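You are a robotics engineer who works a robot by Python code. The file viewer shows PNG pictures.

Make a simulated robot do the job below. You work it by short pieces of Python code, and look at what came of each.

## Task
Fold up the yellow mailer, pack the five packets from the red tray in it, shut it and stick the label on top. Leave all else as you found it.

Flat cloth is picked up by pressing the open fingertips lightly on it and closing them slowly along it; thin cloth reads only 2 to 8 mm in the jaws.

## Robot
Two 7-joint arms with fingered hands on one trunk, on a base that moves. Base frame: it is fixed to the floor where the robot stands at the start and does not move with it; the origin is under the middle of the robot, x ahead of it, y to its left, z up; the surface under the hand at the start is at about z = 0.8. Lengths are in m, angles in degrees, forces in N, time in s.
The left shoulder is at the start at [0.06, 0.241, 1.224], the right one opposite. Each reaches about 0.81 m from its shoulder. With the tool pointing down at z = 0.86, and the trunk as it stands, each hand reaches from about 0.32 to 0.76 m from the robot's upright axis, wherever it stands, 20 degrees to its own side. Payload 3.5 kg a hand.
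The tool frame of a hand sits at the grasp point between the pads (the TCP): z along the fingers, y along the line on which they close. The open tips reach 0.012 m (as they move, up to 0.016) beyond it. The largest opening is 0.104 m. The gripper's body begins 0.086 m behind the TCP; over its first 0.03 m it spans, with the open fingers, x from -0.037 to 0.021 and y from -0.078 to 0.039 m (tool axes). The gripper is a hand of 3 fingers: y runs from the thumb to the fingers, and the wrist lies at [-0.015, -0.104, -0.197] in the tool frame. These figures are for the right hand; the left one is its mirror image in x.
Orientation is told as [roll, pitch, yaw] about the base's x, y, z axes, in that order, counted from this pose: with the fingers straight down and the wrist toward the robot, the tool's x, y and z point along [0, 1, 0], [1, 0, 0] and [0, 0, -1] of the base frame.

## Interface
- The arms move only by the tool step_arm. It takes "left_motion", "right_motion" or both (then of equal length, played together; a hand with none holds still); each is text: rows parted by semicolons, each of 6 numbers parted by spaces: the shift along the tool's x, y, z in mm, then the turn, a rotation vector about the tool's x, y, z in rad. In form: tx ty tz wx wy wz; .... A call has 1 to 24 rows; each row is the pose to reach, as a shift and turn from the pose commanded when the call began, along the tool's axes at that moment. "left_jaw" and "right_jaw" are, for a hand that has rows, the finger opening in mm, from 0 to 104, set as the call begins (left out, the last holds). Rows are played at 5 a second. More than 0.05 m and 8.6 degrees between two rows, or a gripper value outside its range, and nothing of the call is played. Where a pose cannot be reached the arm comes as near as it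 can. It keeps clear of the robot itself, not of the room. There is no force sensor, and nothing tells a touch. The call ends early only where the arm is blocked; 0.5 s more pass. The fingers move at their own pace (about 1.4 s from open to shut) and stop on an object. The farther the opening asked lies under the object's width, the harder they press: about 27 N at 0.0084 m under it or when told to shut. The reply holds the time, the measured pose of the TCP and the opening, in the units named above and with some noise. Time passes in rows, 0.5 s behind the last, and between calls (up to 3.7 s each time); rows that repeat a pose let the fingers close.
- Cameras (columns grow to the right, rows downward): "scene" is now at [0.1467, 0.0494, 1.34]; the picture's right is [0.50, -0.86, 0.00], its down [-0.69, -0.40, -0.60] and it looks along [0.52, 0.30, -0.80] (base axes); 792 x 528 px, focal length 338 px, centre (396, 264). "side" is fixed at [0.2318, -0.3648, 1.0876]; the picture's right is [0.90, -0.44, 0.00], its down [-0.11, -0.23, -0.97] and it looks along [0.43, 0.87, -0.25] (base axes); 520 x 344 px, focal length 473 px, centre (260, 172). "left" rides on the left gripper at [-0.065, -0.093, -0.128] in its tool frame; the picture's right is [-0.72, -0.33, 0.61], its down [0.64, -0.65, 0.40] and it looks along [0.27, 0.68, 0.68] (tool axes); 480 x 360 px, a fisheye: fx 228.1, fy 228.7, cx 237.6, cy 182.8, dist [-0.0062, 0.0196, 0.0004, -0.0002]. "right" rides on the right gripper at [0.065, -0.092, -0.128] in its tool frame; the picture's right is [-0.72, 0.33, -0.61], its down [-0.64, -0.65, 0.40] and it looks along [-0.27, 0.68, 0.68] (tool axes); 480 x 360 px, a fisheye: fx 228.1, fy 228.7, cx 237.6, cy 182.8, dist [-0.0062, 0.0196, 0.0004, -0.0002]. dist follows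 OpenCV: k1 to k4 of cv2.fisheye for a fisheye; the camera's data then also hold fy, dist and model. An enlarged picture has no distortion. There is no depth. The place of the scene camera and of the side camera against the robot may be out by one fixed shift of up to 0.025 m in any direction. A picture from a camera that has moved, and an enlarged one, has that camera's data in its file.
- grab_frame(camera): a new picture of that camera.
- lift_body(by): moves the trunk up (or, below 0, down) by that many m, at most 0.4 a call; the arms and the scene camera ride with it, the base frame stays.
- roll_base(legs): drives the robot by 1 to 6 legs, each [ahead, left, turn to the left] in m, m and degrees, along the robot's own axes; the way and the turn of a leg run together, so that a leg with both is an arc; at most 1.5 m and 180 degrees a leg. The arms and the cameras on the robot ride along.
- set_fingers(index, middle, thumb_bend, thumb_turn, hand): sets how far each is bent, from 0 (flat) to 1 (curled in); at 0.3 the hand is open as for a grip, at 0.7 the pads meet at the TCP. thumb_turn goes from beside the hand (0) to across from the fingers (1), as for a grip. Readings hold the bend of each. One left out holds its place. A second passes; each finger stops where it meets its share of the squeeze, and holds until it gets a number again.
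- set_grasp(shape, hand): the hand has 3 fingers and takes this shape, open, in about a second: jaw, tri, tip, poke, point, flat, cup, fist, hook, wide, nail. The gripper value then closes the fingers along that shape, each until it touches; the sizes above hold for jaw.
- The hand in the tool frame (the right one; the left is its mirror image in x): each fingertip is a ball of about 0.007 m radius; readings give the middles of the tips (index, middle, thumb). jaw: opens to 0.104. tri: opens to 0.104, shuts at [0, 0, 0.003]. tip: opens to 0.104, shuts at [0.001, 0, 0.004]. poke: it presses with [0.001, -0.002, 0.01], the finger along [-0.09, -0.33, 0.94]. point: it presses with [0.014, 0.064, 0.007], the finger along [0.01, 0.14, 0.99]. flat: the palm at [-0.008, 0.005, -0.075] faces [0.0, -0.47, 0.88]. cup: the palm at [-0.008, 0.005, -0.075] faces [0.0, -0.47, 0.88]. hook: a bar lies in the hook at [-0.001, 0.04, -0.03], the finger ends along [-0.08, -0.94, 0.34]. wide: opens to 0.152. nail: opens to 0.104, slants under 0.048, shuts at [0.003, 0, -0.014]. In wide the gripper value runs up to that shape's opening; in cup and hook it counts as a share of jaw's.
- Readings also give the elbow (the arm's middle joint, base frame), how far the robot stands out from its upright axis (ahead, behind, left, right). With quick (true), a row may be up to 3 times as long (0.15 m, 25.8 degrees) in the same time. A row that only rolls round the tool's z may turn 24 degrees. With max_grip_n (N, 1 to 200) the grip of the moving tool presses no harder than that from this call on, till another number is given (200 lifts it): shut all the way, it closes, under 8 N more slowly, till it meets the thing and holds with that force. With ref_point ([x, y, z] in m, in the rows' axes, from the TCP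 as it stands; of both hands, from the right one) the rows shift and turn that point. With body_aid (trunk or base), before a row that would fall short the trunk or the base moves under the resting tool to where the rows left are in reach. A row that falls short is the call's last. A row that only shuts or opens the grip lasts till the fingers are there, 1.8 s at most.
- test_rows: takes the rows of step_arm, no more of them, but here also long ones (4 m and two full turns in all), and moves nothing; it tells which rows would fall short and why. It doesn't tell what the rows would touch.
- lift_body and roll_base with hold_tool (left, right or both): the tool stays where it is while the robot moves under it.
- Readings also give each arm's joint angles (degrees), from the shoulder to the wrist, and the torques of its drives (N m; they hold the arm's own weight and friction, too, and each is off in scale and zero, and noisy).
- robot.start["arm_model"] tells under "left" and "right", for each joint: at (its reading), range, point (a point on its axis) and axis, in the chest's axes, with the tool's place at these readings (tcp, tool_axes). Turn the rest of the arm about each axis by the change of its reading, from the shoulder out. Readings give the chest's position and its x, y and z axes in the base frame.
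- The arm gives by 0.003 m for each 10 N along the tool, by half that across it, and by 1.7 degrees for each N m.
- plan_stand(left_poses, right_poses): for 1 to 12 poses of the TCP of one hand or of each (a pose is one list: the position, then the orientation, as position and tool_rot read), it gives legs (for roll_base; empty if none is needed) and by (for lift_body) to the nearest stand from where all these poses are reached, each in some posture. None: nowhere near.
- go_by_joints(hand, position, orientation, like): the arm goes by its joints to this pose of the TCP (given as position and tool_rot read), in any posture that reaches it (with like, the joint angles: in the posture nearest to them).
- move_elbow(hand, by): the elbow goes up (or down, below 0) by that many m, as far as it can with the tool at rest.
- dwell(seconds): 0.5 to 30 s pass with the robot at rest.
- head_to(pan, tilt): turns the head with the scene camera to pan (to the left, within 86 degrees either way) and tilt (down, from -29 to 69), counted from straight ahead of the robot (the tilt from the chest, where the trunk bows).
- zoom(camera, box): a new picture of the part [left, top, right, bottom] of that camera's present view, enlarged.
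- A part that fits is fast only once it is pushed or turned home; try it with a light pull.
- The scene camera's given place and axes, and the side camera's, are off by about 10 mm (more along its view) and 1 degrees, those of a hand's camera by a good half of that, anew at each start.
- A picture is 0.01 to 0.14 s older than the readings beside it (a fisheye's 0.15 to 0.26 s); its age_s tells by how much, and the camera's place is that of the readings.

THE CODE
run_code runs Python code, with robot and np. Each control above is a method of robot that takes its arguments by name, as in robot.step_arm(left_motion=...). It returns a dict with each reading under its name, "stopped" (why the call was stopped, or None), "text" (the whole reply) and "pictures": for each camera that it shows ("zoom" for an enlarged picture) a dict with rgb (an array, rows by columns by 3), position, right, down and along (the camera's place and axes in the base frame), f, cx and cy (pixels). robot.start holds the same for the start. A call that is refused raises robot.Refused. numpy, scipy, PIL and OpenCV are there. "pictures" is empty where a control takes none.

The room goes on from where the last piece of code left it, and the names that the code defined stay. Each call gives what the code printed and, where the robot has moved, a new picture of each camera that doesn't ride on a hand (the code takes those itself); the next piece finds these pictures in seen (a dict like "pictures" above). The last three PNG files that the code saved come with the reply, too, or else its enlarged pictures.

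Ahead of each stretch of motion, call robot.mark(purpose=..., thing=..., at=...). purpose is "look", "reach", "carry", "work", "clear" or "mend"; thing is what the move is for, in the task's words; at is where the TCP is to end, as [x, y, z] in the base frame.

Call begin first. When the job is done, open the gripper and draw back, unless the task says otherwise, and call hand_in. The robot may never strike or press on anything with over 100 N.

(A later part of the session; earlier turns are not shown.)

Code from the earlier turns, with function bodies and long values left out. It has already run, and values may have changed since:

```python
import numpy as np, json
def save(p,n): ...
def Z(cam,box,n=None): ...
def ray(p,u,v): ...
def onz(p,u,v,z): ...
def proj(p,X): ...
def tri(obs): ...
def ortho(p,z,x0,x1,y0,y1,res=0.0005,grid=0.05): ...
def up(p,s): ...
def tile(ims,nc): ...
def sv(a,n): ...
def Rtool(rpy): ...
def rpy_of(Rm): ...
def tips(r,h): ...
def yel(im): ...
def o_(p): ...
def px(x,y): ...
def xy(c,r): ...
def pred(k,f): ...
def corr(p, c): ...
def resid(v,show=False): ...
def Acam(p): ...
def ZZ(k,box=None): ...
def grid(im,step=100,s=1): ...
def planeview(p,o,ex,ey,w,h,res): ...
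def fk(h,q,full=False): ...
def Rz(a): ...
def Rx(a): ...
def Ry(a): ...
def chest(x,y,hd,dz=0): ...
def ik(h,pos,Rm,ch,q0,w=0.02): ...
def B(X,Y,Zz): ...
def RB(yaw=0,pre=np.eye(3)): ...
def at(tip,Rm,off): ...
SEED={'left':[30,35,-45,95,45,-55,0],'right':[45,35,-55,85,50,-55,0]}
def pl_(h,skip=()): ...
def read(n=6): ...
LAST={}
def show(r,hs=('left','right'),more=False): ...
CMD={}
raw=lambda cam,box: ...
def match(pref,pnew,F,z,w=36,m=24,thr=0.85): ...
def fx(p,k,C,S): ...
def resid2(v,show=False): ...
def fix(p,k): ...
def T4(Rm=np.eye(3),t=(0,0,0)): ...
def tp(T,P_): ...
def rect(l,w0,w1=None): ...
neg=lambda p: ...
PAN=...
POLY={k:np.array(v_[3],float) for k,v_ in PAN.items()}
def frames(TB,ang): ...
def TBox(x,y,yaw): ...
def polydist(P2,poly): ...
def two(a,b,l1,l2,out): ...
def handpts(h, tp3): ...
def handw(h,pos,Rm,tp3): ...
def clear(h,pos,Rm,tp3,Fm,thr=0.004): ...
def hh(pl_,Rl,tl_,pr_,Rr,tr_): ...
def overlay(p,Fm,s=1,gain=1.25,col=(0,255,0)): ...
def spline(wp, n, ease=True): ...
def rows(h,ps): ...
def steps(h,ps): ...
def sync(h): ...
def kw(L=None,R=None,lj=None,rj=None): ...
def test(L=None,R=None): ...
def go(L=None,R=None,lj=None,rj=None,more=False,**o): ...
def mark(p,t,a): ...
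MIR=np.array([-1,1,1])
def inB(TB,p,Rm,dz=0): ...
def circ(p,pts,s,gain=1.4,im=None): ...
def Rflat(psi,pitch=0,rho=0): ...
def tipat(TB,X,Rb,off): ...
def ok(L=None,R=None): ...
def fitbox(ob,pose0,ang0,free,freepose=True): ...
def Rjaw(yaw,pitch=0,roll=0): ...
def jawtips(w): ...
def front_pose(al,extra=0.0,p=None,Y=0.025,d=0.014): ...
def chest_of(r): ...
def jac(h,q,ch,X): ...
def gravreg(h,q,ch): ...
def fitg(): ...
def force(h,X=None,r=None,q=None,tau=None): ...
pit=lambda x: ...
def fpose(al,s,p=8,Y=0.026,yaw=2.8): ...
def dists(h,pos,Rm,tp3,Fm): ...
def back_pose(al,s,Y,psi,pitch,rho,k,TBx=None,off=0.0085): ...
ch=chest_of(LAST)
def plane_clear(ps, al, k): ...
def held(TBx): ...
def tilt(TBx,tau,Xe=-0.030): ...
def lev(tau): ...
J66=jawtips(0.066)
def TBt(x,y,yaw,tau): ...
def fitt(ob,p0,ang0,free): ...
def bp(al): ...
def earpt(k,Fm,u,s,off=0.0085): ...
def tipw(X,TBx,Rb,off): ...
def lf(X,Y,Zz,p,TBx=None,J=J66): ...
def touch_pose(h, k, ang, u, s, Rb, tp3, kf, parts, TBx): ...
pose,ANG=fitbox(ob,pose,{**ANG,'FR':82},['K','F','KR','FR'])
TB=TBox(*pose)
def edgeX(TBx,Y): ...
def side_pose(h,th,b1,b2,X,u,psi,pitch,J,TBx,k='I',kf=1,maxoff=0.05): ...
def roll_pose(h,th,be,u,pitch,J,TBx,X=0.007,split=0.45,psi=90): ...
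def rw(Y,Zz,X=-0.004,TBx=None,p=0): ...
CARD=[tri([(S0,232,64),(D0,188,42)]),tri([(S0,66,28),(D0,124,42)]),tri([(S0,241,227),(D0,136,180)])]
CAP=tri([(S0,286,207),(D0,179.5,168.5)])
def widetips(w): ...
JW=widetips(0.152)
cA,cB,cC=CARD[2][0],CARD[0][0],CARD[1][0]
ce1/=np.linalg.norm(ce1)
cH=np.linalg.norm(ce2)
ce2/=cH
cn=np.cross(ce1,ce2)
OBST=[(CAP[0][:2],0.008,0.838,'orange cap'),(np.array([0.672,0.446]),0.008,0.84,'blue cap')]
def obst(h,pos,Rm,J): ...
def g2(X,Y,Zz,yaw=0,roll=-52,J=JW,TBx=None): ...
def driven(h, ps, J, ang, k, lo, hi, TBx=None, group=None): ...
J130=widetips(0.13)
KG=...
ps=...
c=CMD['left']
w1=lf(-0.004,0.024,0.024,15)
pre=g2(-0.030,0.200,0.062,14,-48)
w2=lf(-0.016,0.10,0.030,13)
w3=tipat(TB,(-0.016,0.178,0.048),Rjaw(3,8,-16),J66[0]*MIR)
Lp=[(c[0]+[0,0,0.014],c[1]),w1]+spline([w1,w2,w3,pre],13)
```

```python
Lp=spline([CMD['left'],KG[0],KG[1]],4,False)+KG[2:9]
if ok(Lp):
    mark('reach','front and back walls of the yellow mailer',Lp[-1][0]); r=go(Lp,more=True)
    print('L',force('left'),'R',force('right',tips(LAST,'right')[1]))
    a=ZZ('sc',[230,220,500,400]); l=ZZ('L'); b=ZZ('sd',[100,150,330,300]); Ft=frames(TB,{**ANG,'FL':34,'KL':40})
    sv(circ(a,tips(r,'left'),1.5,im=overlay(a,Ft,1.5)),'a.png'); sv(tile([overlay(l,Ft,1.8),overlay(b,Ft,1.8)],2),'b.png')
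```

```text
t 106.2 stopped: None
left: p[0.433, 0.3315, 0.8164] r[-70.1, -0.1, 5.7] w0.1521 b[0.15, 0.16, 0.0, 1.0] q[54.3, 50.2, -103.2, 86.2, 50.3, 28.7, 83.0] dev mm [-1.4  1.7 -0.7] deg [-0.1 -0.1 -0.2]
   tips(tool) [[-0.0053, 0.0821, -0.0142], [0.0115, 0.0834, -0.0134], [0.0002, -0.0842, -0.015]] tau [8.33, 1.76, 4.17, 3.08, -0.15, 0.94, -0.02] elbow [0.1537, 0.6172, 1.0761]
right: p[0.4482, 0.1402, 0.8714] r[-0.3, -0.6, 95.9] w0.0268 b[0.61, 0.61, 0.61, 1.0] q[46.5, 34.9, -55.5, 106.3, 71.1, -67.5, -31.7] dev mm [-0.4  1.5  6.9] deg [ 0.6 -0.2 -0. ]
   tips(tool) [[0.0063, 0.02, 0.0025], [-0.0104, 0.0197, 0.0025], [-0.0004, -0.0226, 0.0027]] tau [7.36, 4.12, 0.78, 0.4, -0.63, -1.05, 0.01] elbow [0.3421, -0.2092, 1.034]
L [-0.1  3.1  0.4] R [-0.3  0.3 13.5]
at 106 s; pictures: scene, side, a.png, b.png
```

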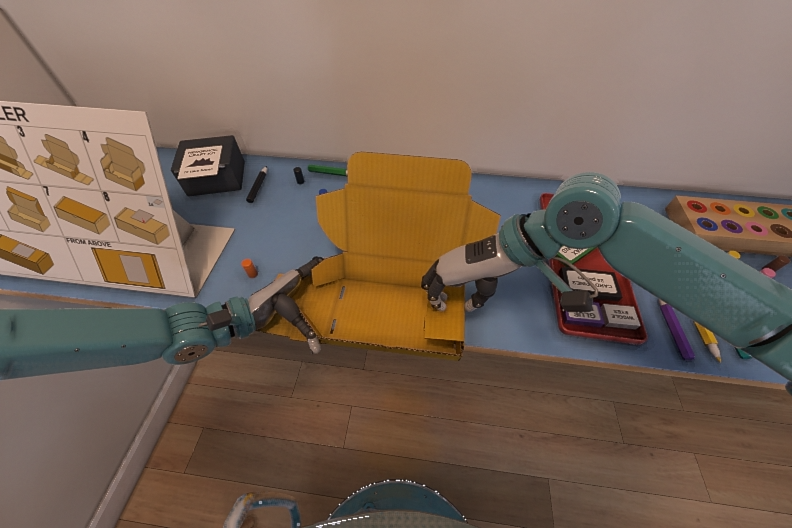

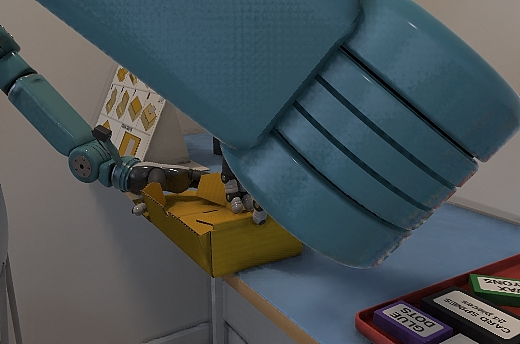

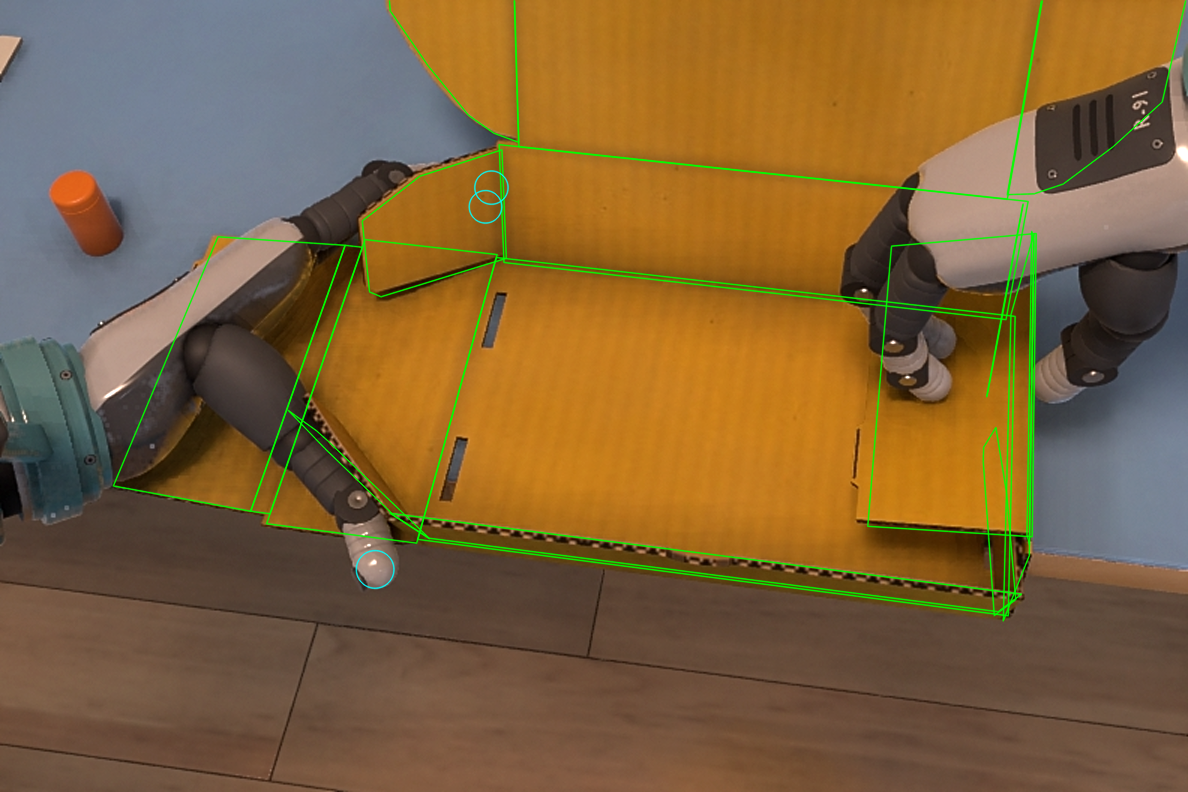

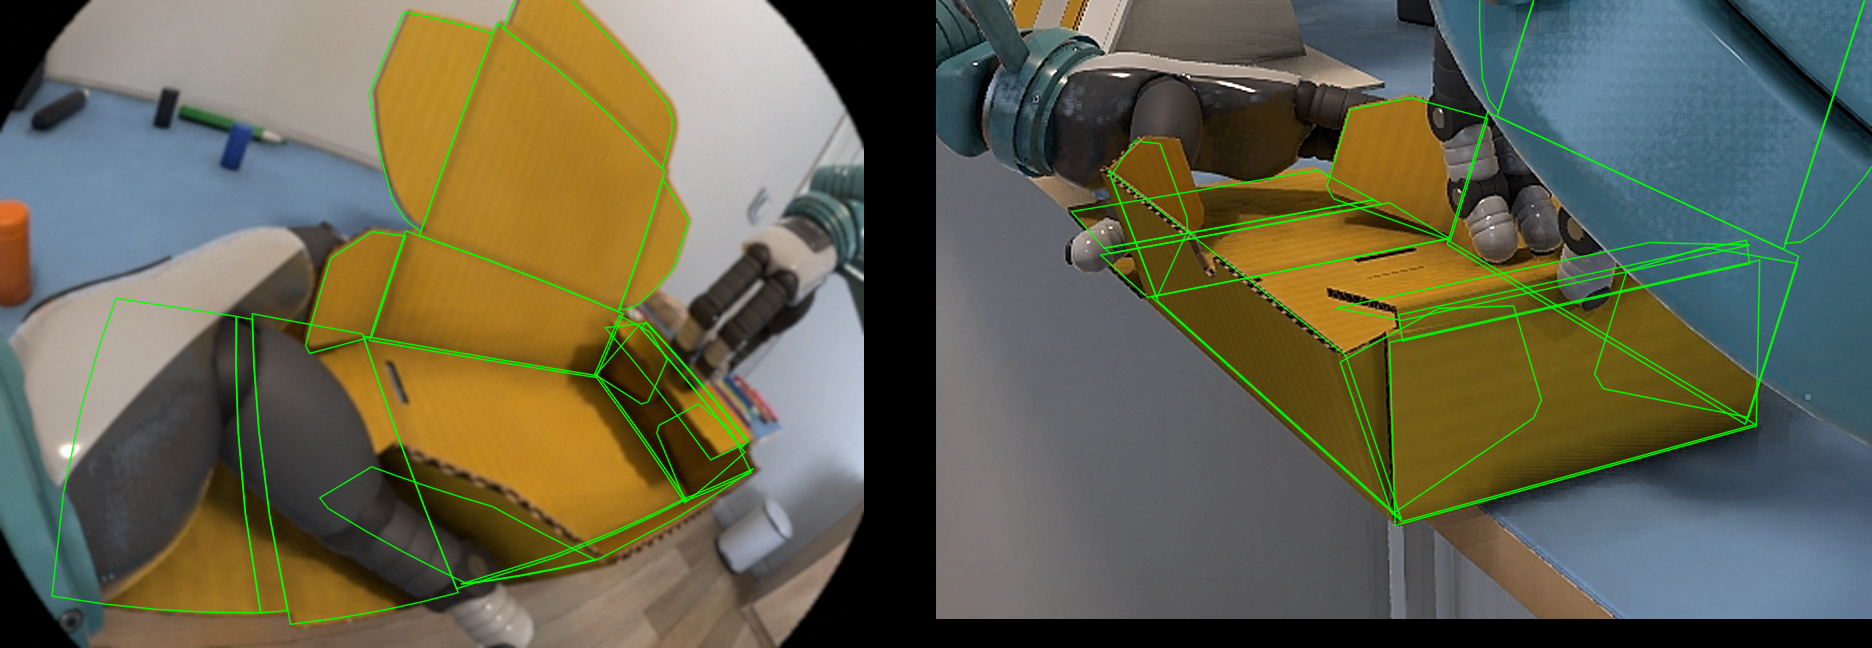

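```python
a=ZZ('sc'); b=ZZ('sd'); l=ZZ('L'); r_=ZZ('R')
c=proj(a,np.array([[pose[0],pose[1],0.83]]))[0]; print(c)
a2=ZZ('sc',[c[0]-135,c[1]-100,c[0]+135,c[1]+80])
sv(np.clip(up(a2,1.6)*1.35,0,255).astype('uint8'),'a.png')
sv(tile([np.clip(up(l,1.9)*1.3,0,255).astype('uint8'),np.clip(up(r_,1.9)*1.3,0,255).astype('uint8')],2),'b.png')
sv(tile([np.clip(up(a,1.15)*1.3,0,255).astype('uint8'),np.clip(up(b,1.75)*1.5,0,255).astype('uint8')],2),'c.png')
print(PAN); print({k:np.round(np.array(v)*1000,1).tolist() for k,v in POLY.items()})
```

```text
[396.17506735 308.02577954]
{'F': ('base', (-0.0635, 0), 180, [(0, -0.1045), (0.057, -0.1045), (0.057, 0.1045), (0, 0.1045)]), 'K': ('base', (0.0635, 0), 0, [(0, -0.1045), (0.0575, -0.1045), (0.0575, 0.1045), (0, 0.1045)]), 'FR': ('F', (0, 0.1045), 90, [(0, -0.055), (0.035, -0.053), (0.0595, -0.04), (0.0595, -0.006), (0.055, -0.002), (0, -0.002)]), 'FL': ('F', (0, -0.1045), -90, [(0, 0.002), (0.055, 0.002), (0.0595, 0.006), (0.0595, 0.04), (0.035, 0.053), (0, 0.055)]), 'KR': ('K', (0, -0.1045), -90, [(0, 0.002), (0.055, 0.002), (0.0595, 0.006), (0.0595, 0.04), (0.035, 0.053), (0, 0.055)]), 'KL': ('K', (0, 0.1045), 90, [(0, -0.055), (0.035, -0.053), (0.0595, -0.04), (0.0595, -0.006), (0.055, -0.002), (0, -0.002)]), 'lid': ('K', (0.0575, 0), 0, [(0, -0.0965), (0.124, -0.0965), (0.124, 0.0965), (0, 0.0965)]), 'DR': ('lid', (0, -0.0965), -90, [(0, 0.002), (0.01, 0.005), (0.02, 0.012), (0.035, 0.032), (0.0485, 0.054), (0.0485, 0.1), (0, 0.117)]), 'DL': ('lid', (0, 0.0965), 90, [(0, -0.117), (0.0485, -0.1), (0.0485, -0.054), (0.035, -0.032), (0.02, -0.012), (0.01, -0.005), (0, -0.002)]), 'tuck': ('lid', (0.124, 0), 0, [(0, -0.0915), (0.034, -0.0915), (0.046, -0.086), (0.052, -0.073), (0.052, 0.073), (0.046, 0.086), (0.034, 0.0915), (0, 0.0915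)]), 'RO': ('base', (0, -0.108), -90, [(0, -0.065), (0.057, -0.065), (0.057, 0.065), (0, 0.065)]), 'RS': ('RO', (0.057, 0), 0, [(0, -0.061), (0.0075, -0.061), (0.0075, 0.061), (0, 0.061)]), 'RI': ('RS', (0.0075, 0), 0, [(0, -0.061), (0.0545, -0.058), (0.0545, 0.058), (0, 0.061)]), 'LO': ('base', (0, 0.108), 90, [(0, -0.065), (0.057, -0.065), (0.057, 0.065), (0, 0.065)]), 'LS': ('LO', (0.057, 0), 0, [(0, -0.061), (0.0075, -0.061), (0.0075, 0.061), (0, 0.061)]), 'LI': ('LS', (0.0075, 0), 0, [(0, -0.061), (0.0545, -0.058), (0.0545, 0.058), (0, 0.061)])}
{'F': [[0.0, -104.5], [57.0, -104.5], [57.0, 104.5], [0.0, 104.5]], 'K': [[0.0, -104.5], [57.5, -104.5], [57.5, 104.5], [0.0, 104.5]], 'FR': [[0.0, -55.0], [35.0, -53.0], [59.5, -40.0], [59.5, -6.0], [55.0, -2.0], [0.0, -2.0]], 'FL': [[0.0, 2.0], [55.0, 2.0], [59.5, 6.0], [59.5, 40.0], [35.0, 53.0], [0.0, 55.0]], 'KR': [[0.0, 2.0], [55.0, 2.0], [59.5, 6.0], [59.5, 40.0], [35.0, 53.0], [0.0, 55.0]], 'KL': [[0.0, -55.0], [35.0, -53.0], [59.5, -40.0], [59.5, -6.0], [55.0, -2.0], [0.0, -2.0]], 'lid': [[0.0, -96.5], [124.0, -96.5], [124.0, 96.5], [0.0, 96.5]], 'DR': [[0.0, 2.0], [10.0, 5.0], [20.0, 12.0], [35.0, 32.0], [48.5, 54.0], [48.5, 100.0], [0.0, 117.0]], 'DL': [[0.0, -117.0], [48.5, -100.0], [48.5, -54.0], [35.0, -32.0], [20.0, -12.0], [10.0, -5.0], [0.0, -2.0]], 'tuck': [[0.0, -91.5], [34.0, -91.5], [46.0, -86.0], [52.0, -73.0], [52.0, 73.0], [46.0, 86.0], [34.0, 91.5], [0.0, 91.5]], 'RO': [[0.0, -65.0], [57.0, -65.0], [57.0, 65.0], [0.0, 65.0]], 'RS': [[0.0, -61.0], [7.5, -61.0], [7.5, 61.0], [0.0, 61.0]], 'RI': [[0.0, -61.0], [54.5, -58.0], [54.5, 58.0], [0.0, 61.0]], 'LO': [[0.0, -65.0], [57.0, -65.0], [57.0, 65.0], [0.0, 65.0]], 'LS': [[0.0, -61.0], [7.5, -61.0], [7.5, 61.0], [0.0, 61.0]], 'LI': [[0.0, -61.0], [54.5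, -58.0], [54.5, 58.0], [0.0, 61.0]], 'base': [[-63.5, -108.0], [63.5, -108.0], [63.5, 108.0], [-63.5, 108.0]]}
at 106 s; pictures: a.png, b.png, c.png
```

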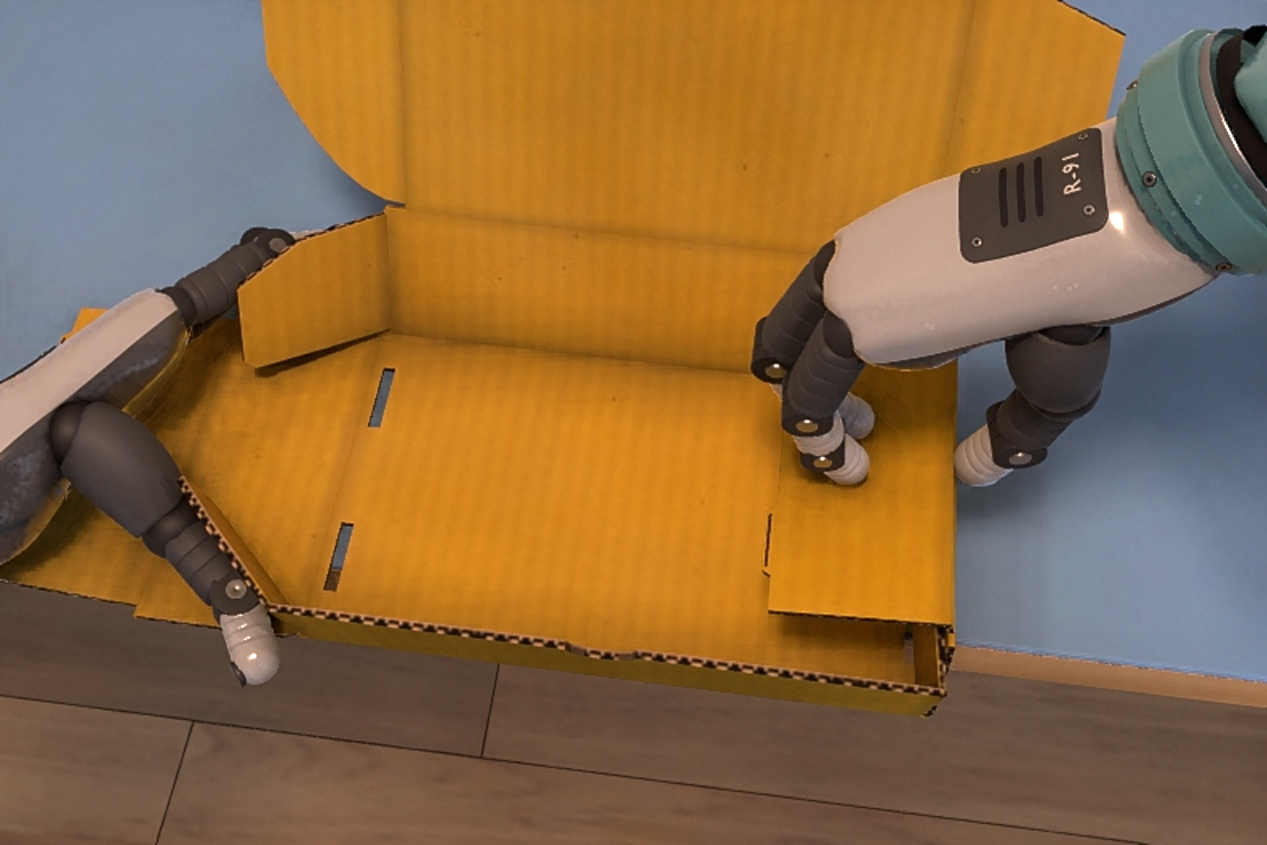

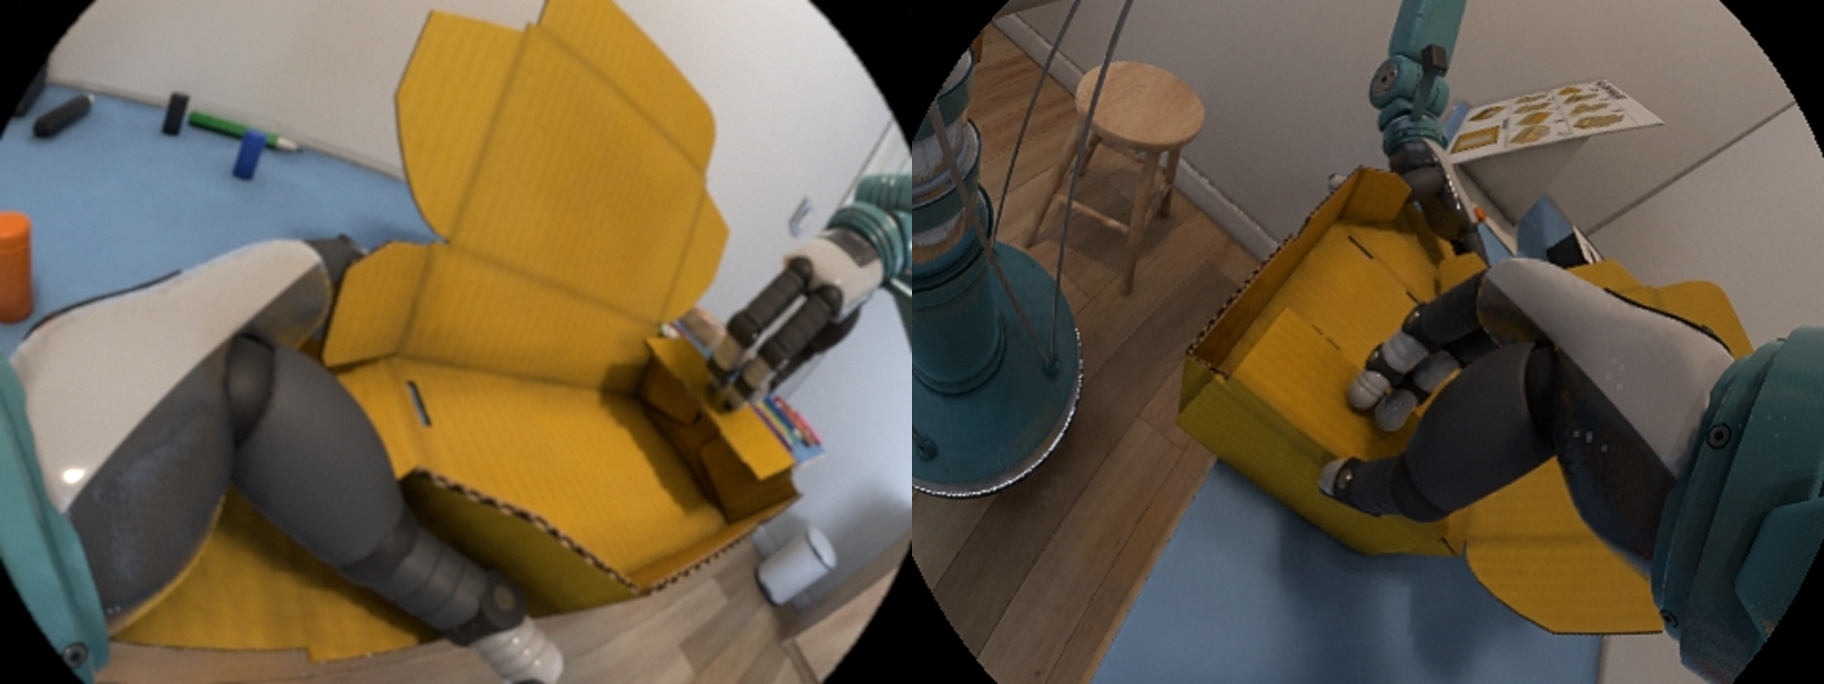

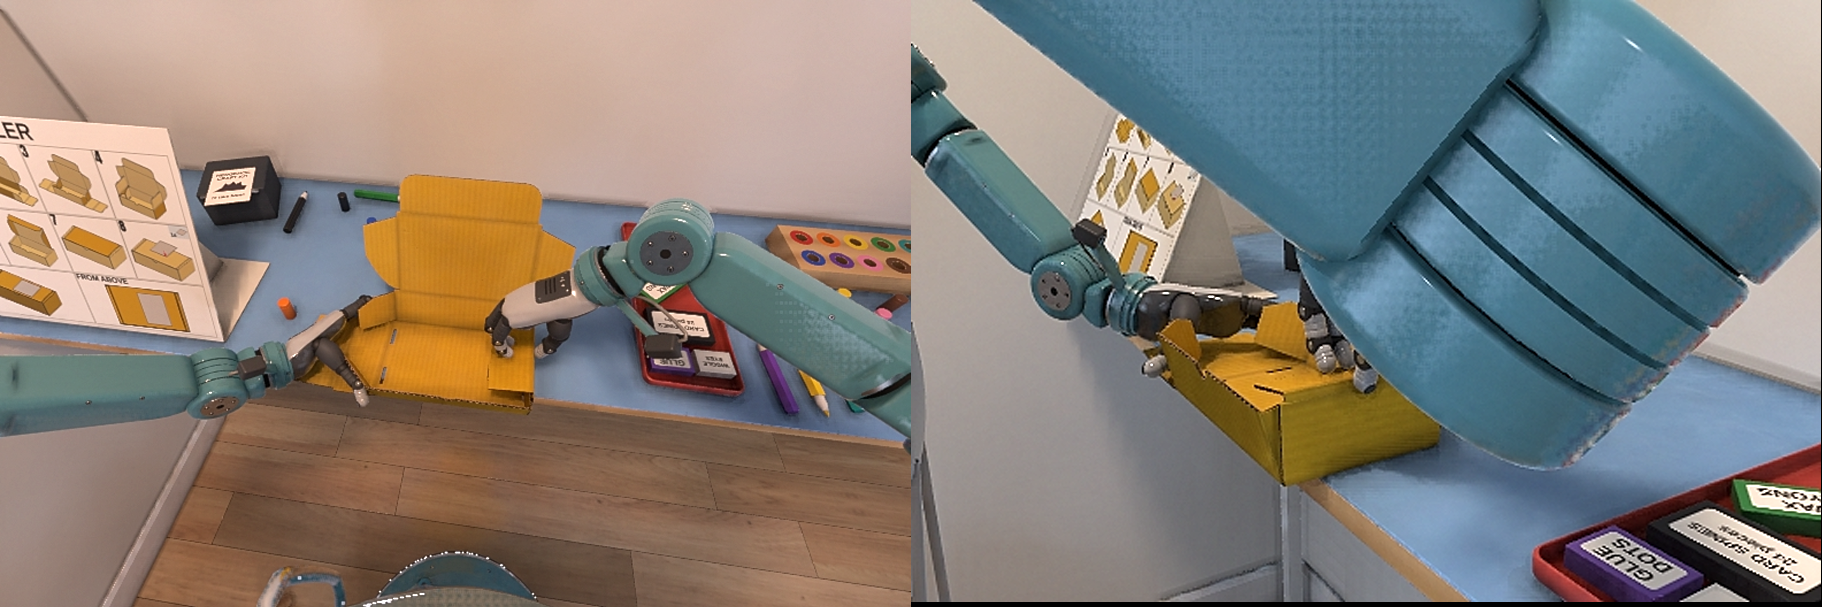

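```python
for i,k in enumerate(KG): print(i,np.round(tp(np.linalg.inv(TB),k[0]),4))
print(LAST['left_fingertips'],LAST['left_gripper_width'])
iT=np.linalg.inv(TB)
print('L tips box',np.round(np.array([tp(iT,x) for x in tips(LAST,'left')])*1000,1))
print('R tips box',np.round(np.array([tp(iT,x) for x in tips(LAST,'right')])*1000,1))
print(JW)
for Y in (0.110,0.104,0.099,0.094):
    ps=g2(0.001,Y,0.024,0,-70)
    for w,an in ((0.152,dict(F=74,K=70,FL=50,KL=45)),(0.14,dict(F=85,K=82,FL=55,KL=50)),(0.133,dict(F=90,K=90,FL=55,KL=50))):
        J=widetips(w); Fm=frames(TB,{**ANG,**an})
        print(Y,w,np.round(np.array([tp(iT,ps[0]+ps[1]@(j*MIR)) for j in J])*1000).tolist(),clear('left',*ps,J,Fm,0.003),obst('left',*ps,J))
print(force('left'),force('right'))
```

```text
0 [-0.0193  0.1738  0.0235]
1 [-0.0173  0.1618  0.0195]
2 [-0.0013  0.1618  0.0195]
3 [0.0144 0.1597 0.0195]
4 [0.0156 0.149  0.0189]
5 [0.0136 0.137  0.0178]
6 [0.0066 0.1243 0.0167]
7 [0.0026 0.1108 0.0163]
8 [0.0016 0.0986 0.0166]
9 [0.0016 0.0876 0.0166]
[[-0.0053, 0.0821, -0.0142], [0.0115, 0.0834, -0.0134], [0.0002, -0.0842, -0.015]] 0.1521
L tips box [[ 82.6 111.6  25.9]
 [ 83.9 116.5   9.8]
 [-83.7 114.9  20.7]]
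R tips box [[ -10.6  -71.4   68.6]
 [   6.1  -71.7   68.7]
 [  -3.9 -114.    68. ]]
[[ 0.006   0.083  -0.013 ]
 [-0.011   0.084  -0.012 ]
 [ 0.     -0.0842 -0.0135]]
0.11 0.152 [[85.0, 109.0, 27.0], [86.0, 114.0, 10.0], [-83.0, 111.0, 21.0]] [] {'orange cap': 73, 'blue cap': 158, 'card': 82}
0.11 0.14 [[79.0, 104.0, 25.0], [80.0, 109.0, 9.0], [-77.0, 106.0, 20.0]] ['F/thumb:3', 'K/index:1', 'FL/thumb:3', 'KL/index:1', 'table/middle:2'] {'orange cap': 73, 'blue cap': 162, 'card': 82}
0.11 0.133 [[75.0, 101.0, 24.0], [76.0, 106.0, 8.0], [-73.0, 104.0, 19.0]] ['F/thumb:0', 'K/index:0', 'FL/thumb:0', 'KL/index:0', 'table/middle:1'] {'orange cap': 73, 'blue cap': 165, 'card': 82}
0.104 0.152 [[85.0, 103.0, 27.0], [86.0, 108.0, 10.0], [-83.0, 105.0, 21.0]] ['F/thumb:2', 'K/index:-0', 'FL/thumb:2', 'KL/index1:-1', 'KL/index:-0'] {'orange cap': 78, 'blue cap': 160, 'card': 85}
0.104 0.14 [[79.0, 98.0, 25.0], [80.0, 103.0, 9.0], [-77.0, 100.0, 20.0]] ['F/thumb:-0', 'K/index:-2', 'FL/thumb:-0', 'KL/index:-2', 'table/middle:2'] {'orange cap': 78, 'blue cap': 164, 'card': 85}
0.104 0.133 [[75.0, 95.0, 24.0], [76.0, 100.0, 8.0], [-73.0, 98.0, 19.0]] ['F/thumb:-2', 'K/index:-2', 'FL/thumb:-2', 'KL/index:-2', 'table/middle:1'] {'orange cap': 78, 'blue cap': 166, 'card': 85}
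0.099 0.152 [[85.0, 98.0, 27.0], [86.0, 103.0, 10.0], [-83.0, 100.0, 21.0]] ['F/thumb:0', 'K/index:-3', 'FL/thumb:0', 'KL/index1:-5', 'KL/index:-3'] {'orange cap': 82, 'blue cap': 161, 'card': 88}
0.099 0.14 [[79.0, 93.0, 25.0], [80.0, 98.0, 9.0], [-77.0, 95.0, 20.0]] ['F/thumb:-3', 'K/index:-4', 'FL/thumb:-3', 'KL/index1:2', 'KL/index:-4', 'table/middle:2'] {'orange cap': 82, 'blue cap': 165, 'card': 88}
0.099 0.133 [[75.0, 90.0, 24.0], [76.0, 95.0, 8.0], [-73.0, 93.0, 19.0]] ['F/thumb:-5', 'K/index:-4', 'K/middle:3', 'FL/thumb:-5', 'KL/index1:1', 'KL/index:-4', 'KL/middle:3', 'table/middle:1'] {'orange cap': 82, 'blue cap': 167, 'card': 88}
0.094 0.152 [[85.0, 93.0, 27.0], [86.0, 98.0, 10.0], [-83.0, 95.0, 21.0]] ['F/thumb:-3', 'K/index:-6', 'FL/thumb1:2', 'FL/thumb:-3', 'KL/index1:-9', 'KL/index:-6', 'KL/palm:1'] {'orange cap': 85, 'blue cap': 162, 'card': 91}
0.094 0.14 [[79.0, 88.0, 25.0], [80.0, 93.0, 9.0], [-77.0, 90.0, 20.0]] ['F/thumb:-4', 'K/index:-7', 'FL/thumb:-4', 'KL/index1:-2', 'KL/index:-7', 'KL/palm:3', 'table/middle:2'] {'orange cap': 85, 'blue cap': 166, 'card': 91}
0.094 0.133 [[75.0, 85.0, 24.0], [76.0, 90.0, 8.0], [-73.0, 88.0, 19.0]] ['F/thumb:-7', 'K/index:-7', 'K/middle:3', 'FL/thumb:-7', 'KL/index1:-2', 'KL/index:-7', 'KL/middle:3', 'table/middle:1'] {'orange cap': 85, 'blue cap': 169, 'card': 91}
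[-0.1  3.1  0.4] [ 0.1  1.4 13.6]
at 106 s; pictures: none, as the robot has not moved
```

```python
pL=g2(0.001,0.104,0.029,0,-70)
L=spline([CMD['left'],pL],3)+[pL]*3
R=spline([CMD['right'],rw(-0.093,0.072)],3); R+= [R[-1]]*3
print(ok(L,R))
mark('work','front and back walls of the yellow mailer',pL[0])
r=go(L,R,lj=132,max_grip_n=10)
print('L tips box',np.round(np.array([tp(iT,x) for x in tips(LAST,'left')])*1000,1))
print('R tips box',np.round(np.array([tp(iT,x) for x in tips(LAST,'right')])*1000,1))
print(force('left'),force('right'))
def view(g=1.35):
    global a2,l,r_
    a2=ZZ('sc',[c[0]-135,c[1]-100,c[0]+135,c[1]+80]); l=ZZ('L'); r_=ZZ('R')
    sv(np.clip(up(a2,1.6)*g,0,255).astype('uint8'),'a.png')
    sv(tile([np.clip(up(l,1.9)*1.3,0,255).astype('uint8'),np.clip(up(r_,1.9)*1.3,0,255).astype('uint8')],2),'b.png')
view()
```

```text
True
t 107.6 stopped: None
left: p[0.4332, 0.326, 0.8211] r[-70.1, 0.0, 5.7] w0.1461 b[0.17, 0.19, 0.0, 1.0] q[54.1, 50.3, -102.2, 87.7, 51.1, 27.1, 81.9] dev mm [-1.8  2.1 -1. ] deg [-0.1 -0.  -0.2]
right: p[0.4483, 0.1368, 0.8733] r[-0.1, 0.2, 95.8] w0.0265 b[0.61, 0.61, 0.61, 1.0] q[47.0, 35.1, -55.5, 106.5, 71.2, -68.5, -31.2] dev mm [-0.3 -1.9  0.8] deg [-0.2 -0.1 -0.1]
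L tips box [[ 78.9 102.8  29.9]
 [ 78.8 107.8  13.4]
 [-79.4 106.6  24.1]]
R tips box [[ -10.8  -74.8   70.2]
 [   5.9  -75.2   70.2]
 [  -4.2 -117.5   70.2]]
[ 0.3  3.2 -0.8] [-0.1 -1.8  4.7]
at 108 s; pictures: scene, side, a.png, b.png
```

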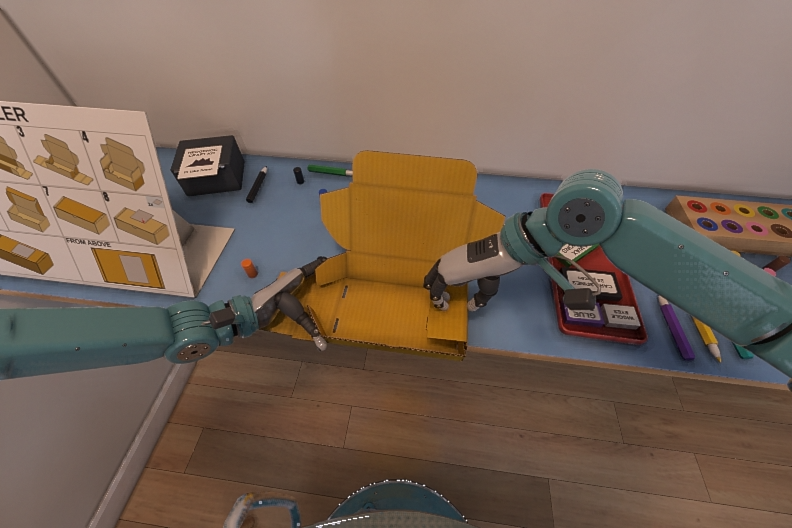

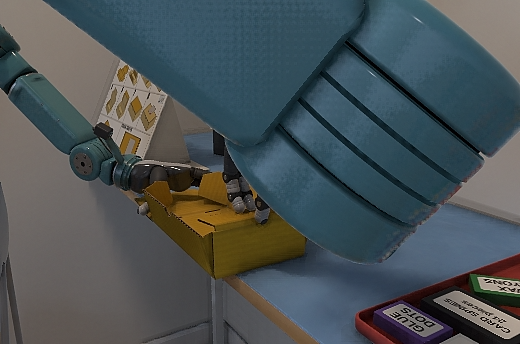

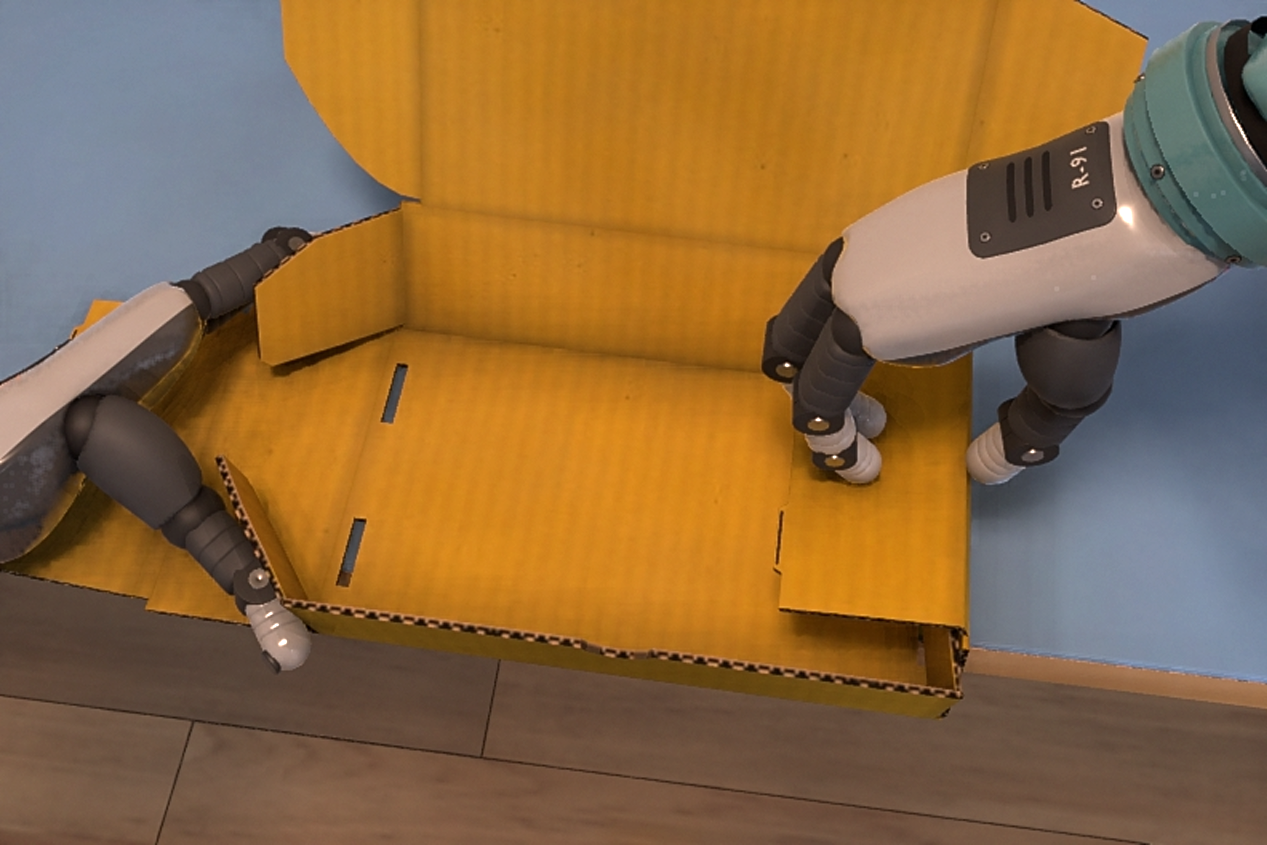

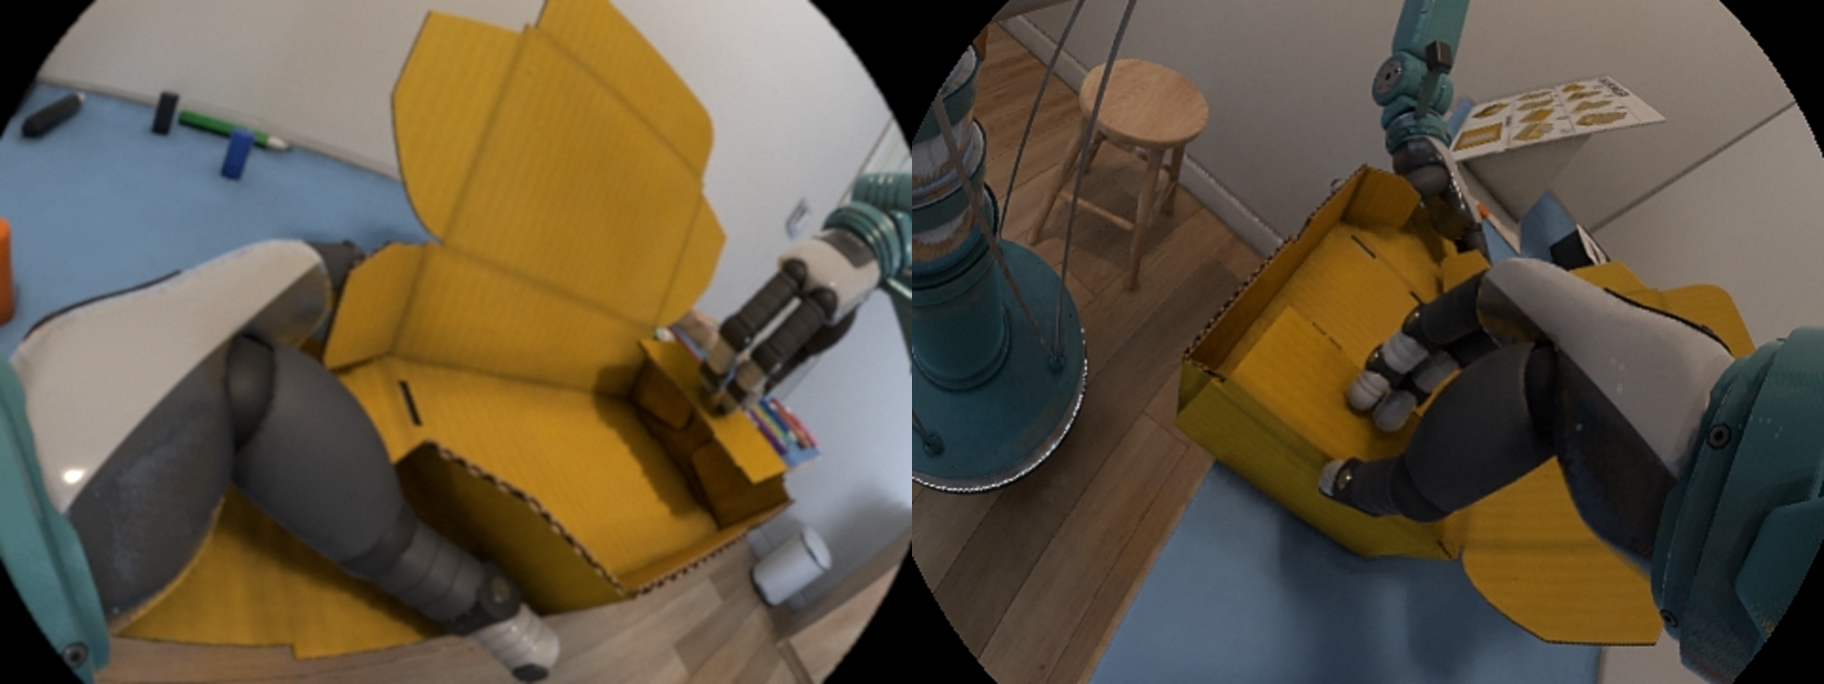

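```python
rr=robot.grab_frame(camera='left'); print(rr['text'][:1500])
sv(grid(np.clip(up(a2,2.2)*1.35,0,255).astype('uint8')),'a.png')
Fm=frames(TB,{**ANG,'FL':50,'KL':45}); sv(overlay(a2,Fm,1.6),'b.png')
```

```text
taken
at 108 s; pictures: a.png, b.png
```

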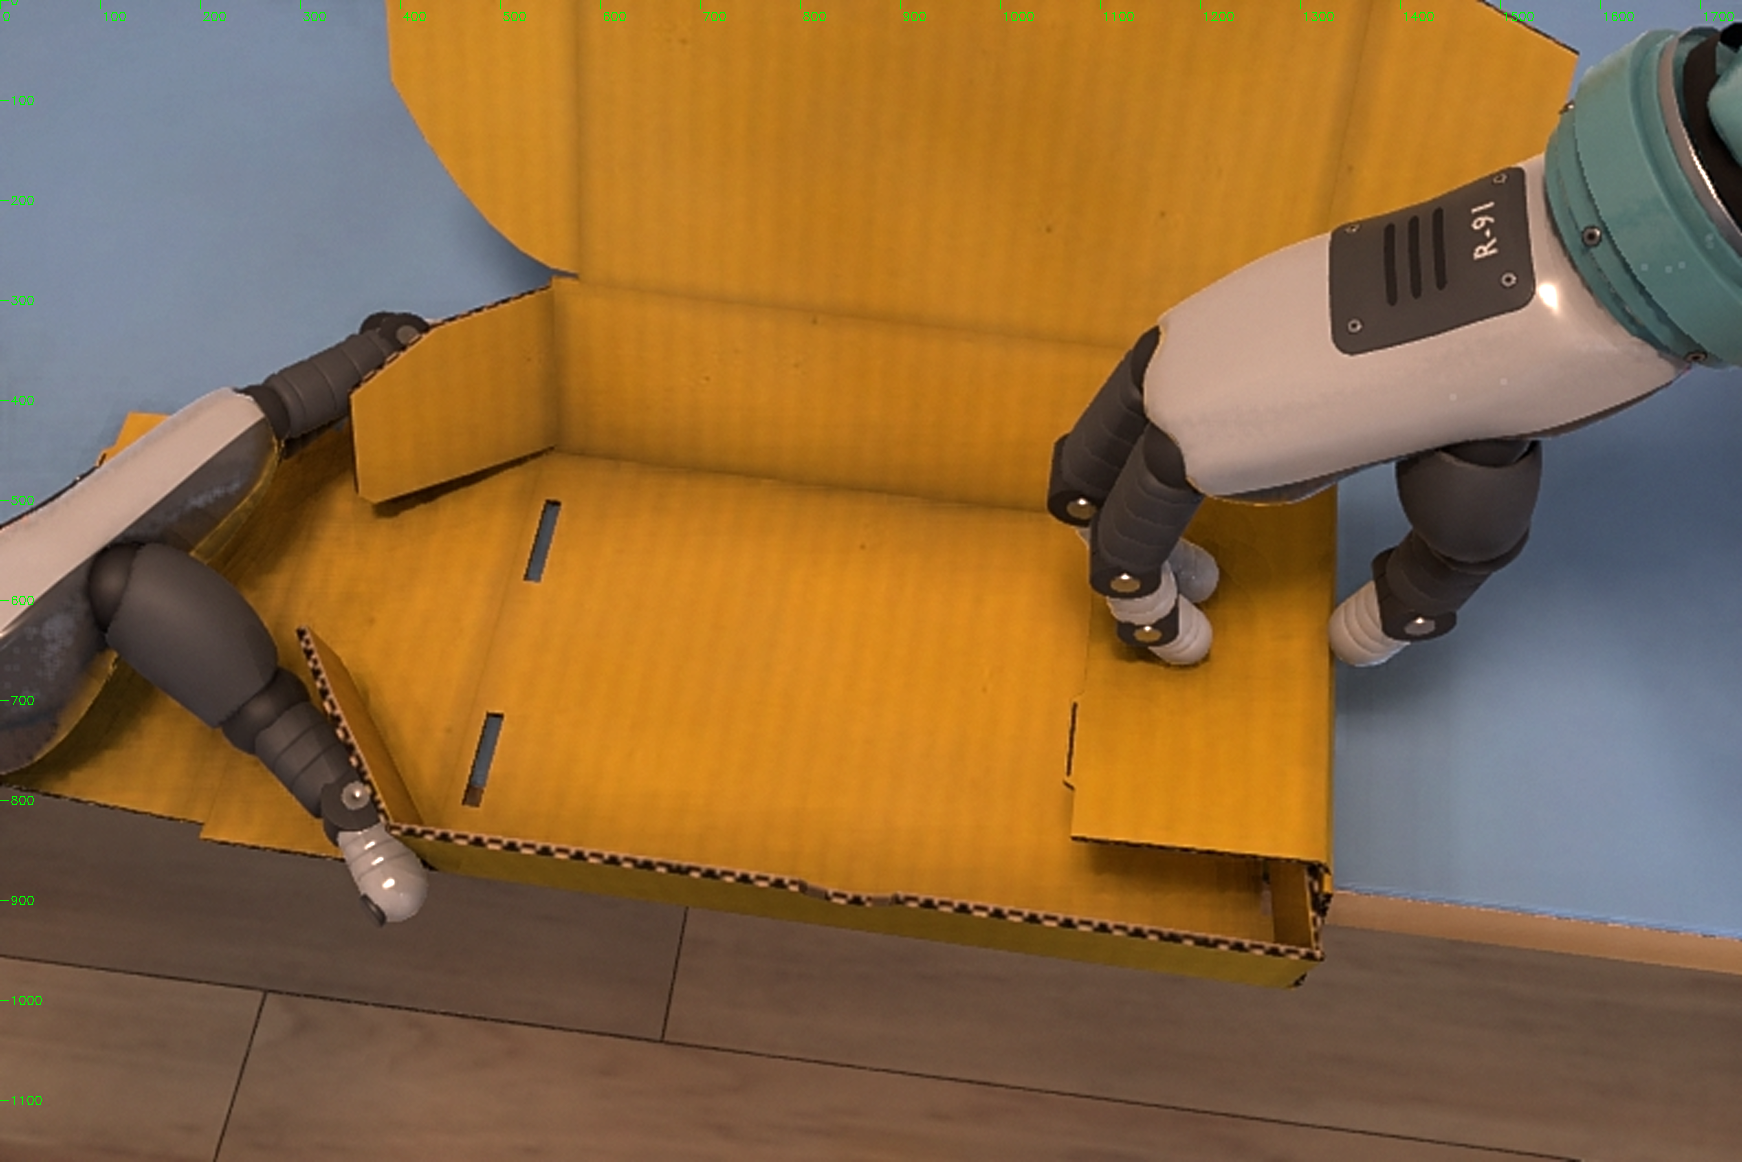

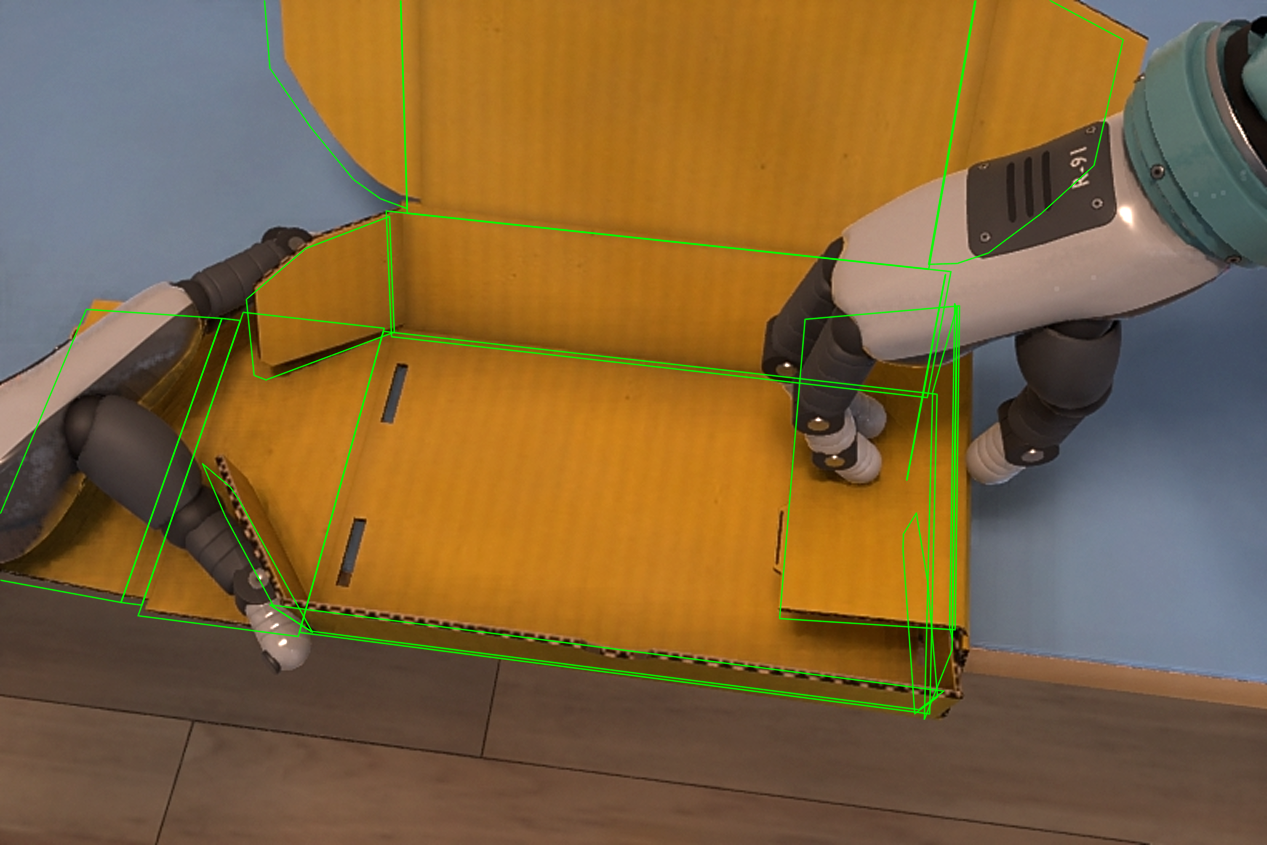

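```python
ob=[(a2,2.2,543,541,'base',(0.0335,0.101)),(a2,2.2,483,760,'base',(-0.0335,0.101)),(a2,2.2,553,449,'base',(0.062,0.1045)),
(a2,2.2,1320,957,'F',(0.057,0.1045,0)),(a2,2.2,390,829,'F',(0.057,-0.1045,0)),(a2,2.2,553,281,'K',(0.0575,0.1045)),(a2,2.2,1297,986,'F',(0.0,0.1045,-0.0015)),
(a2,2.2,1072,837,'RI',(0.0545,-0.058,0)),(a2,2.2,375,502,'KL',(0.055,-0.002)),(a2,2.2,303,629,'FL',(0.0595,0.04,0)),(a2,2.2,1579,53,'DR',(0.0485,0.1))]
pose2,an2=fitbox(ob,pose,{**ANG,'FL':50,'KL':45,'RS':45,'RI':45},['F','K','FL','KL','RI','DR'])
sv(overlay(a2,frames(TBox(*pose2),an2),1.6),'b.png')
```

```text
pose [0.4456 0.2266 5.5631] {'F': 73.6, 'FR': 98.0, 'FL': 51.9, 'K': 70.7, 'lid': -0.6, 'DR': 7.7, 'KR': 98.0, 'KL': 36.6, 'RO': 90.0, 'RS': 45.0, 'RI': 55.6} res [1.5 1.8 2.5 0.5 0.7 1.4 3.8 0.5 0.2 0.  1.6]
at 108 s; pictures: b.png
```

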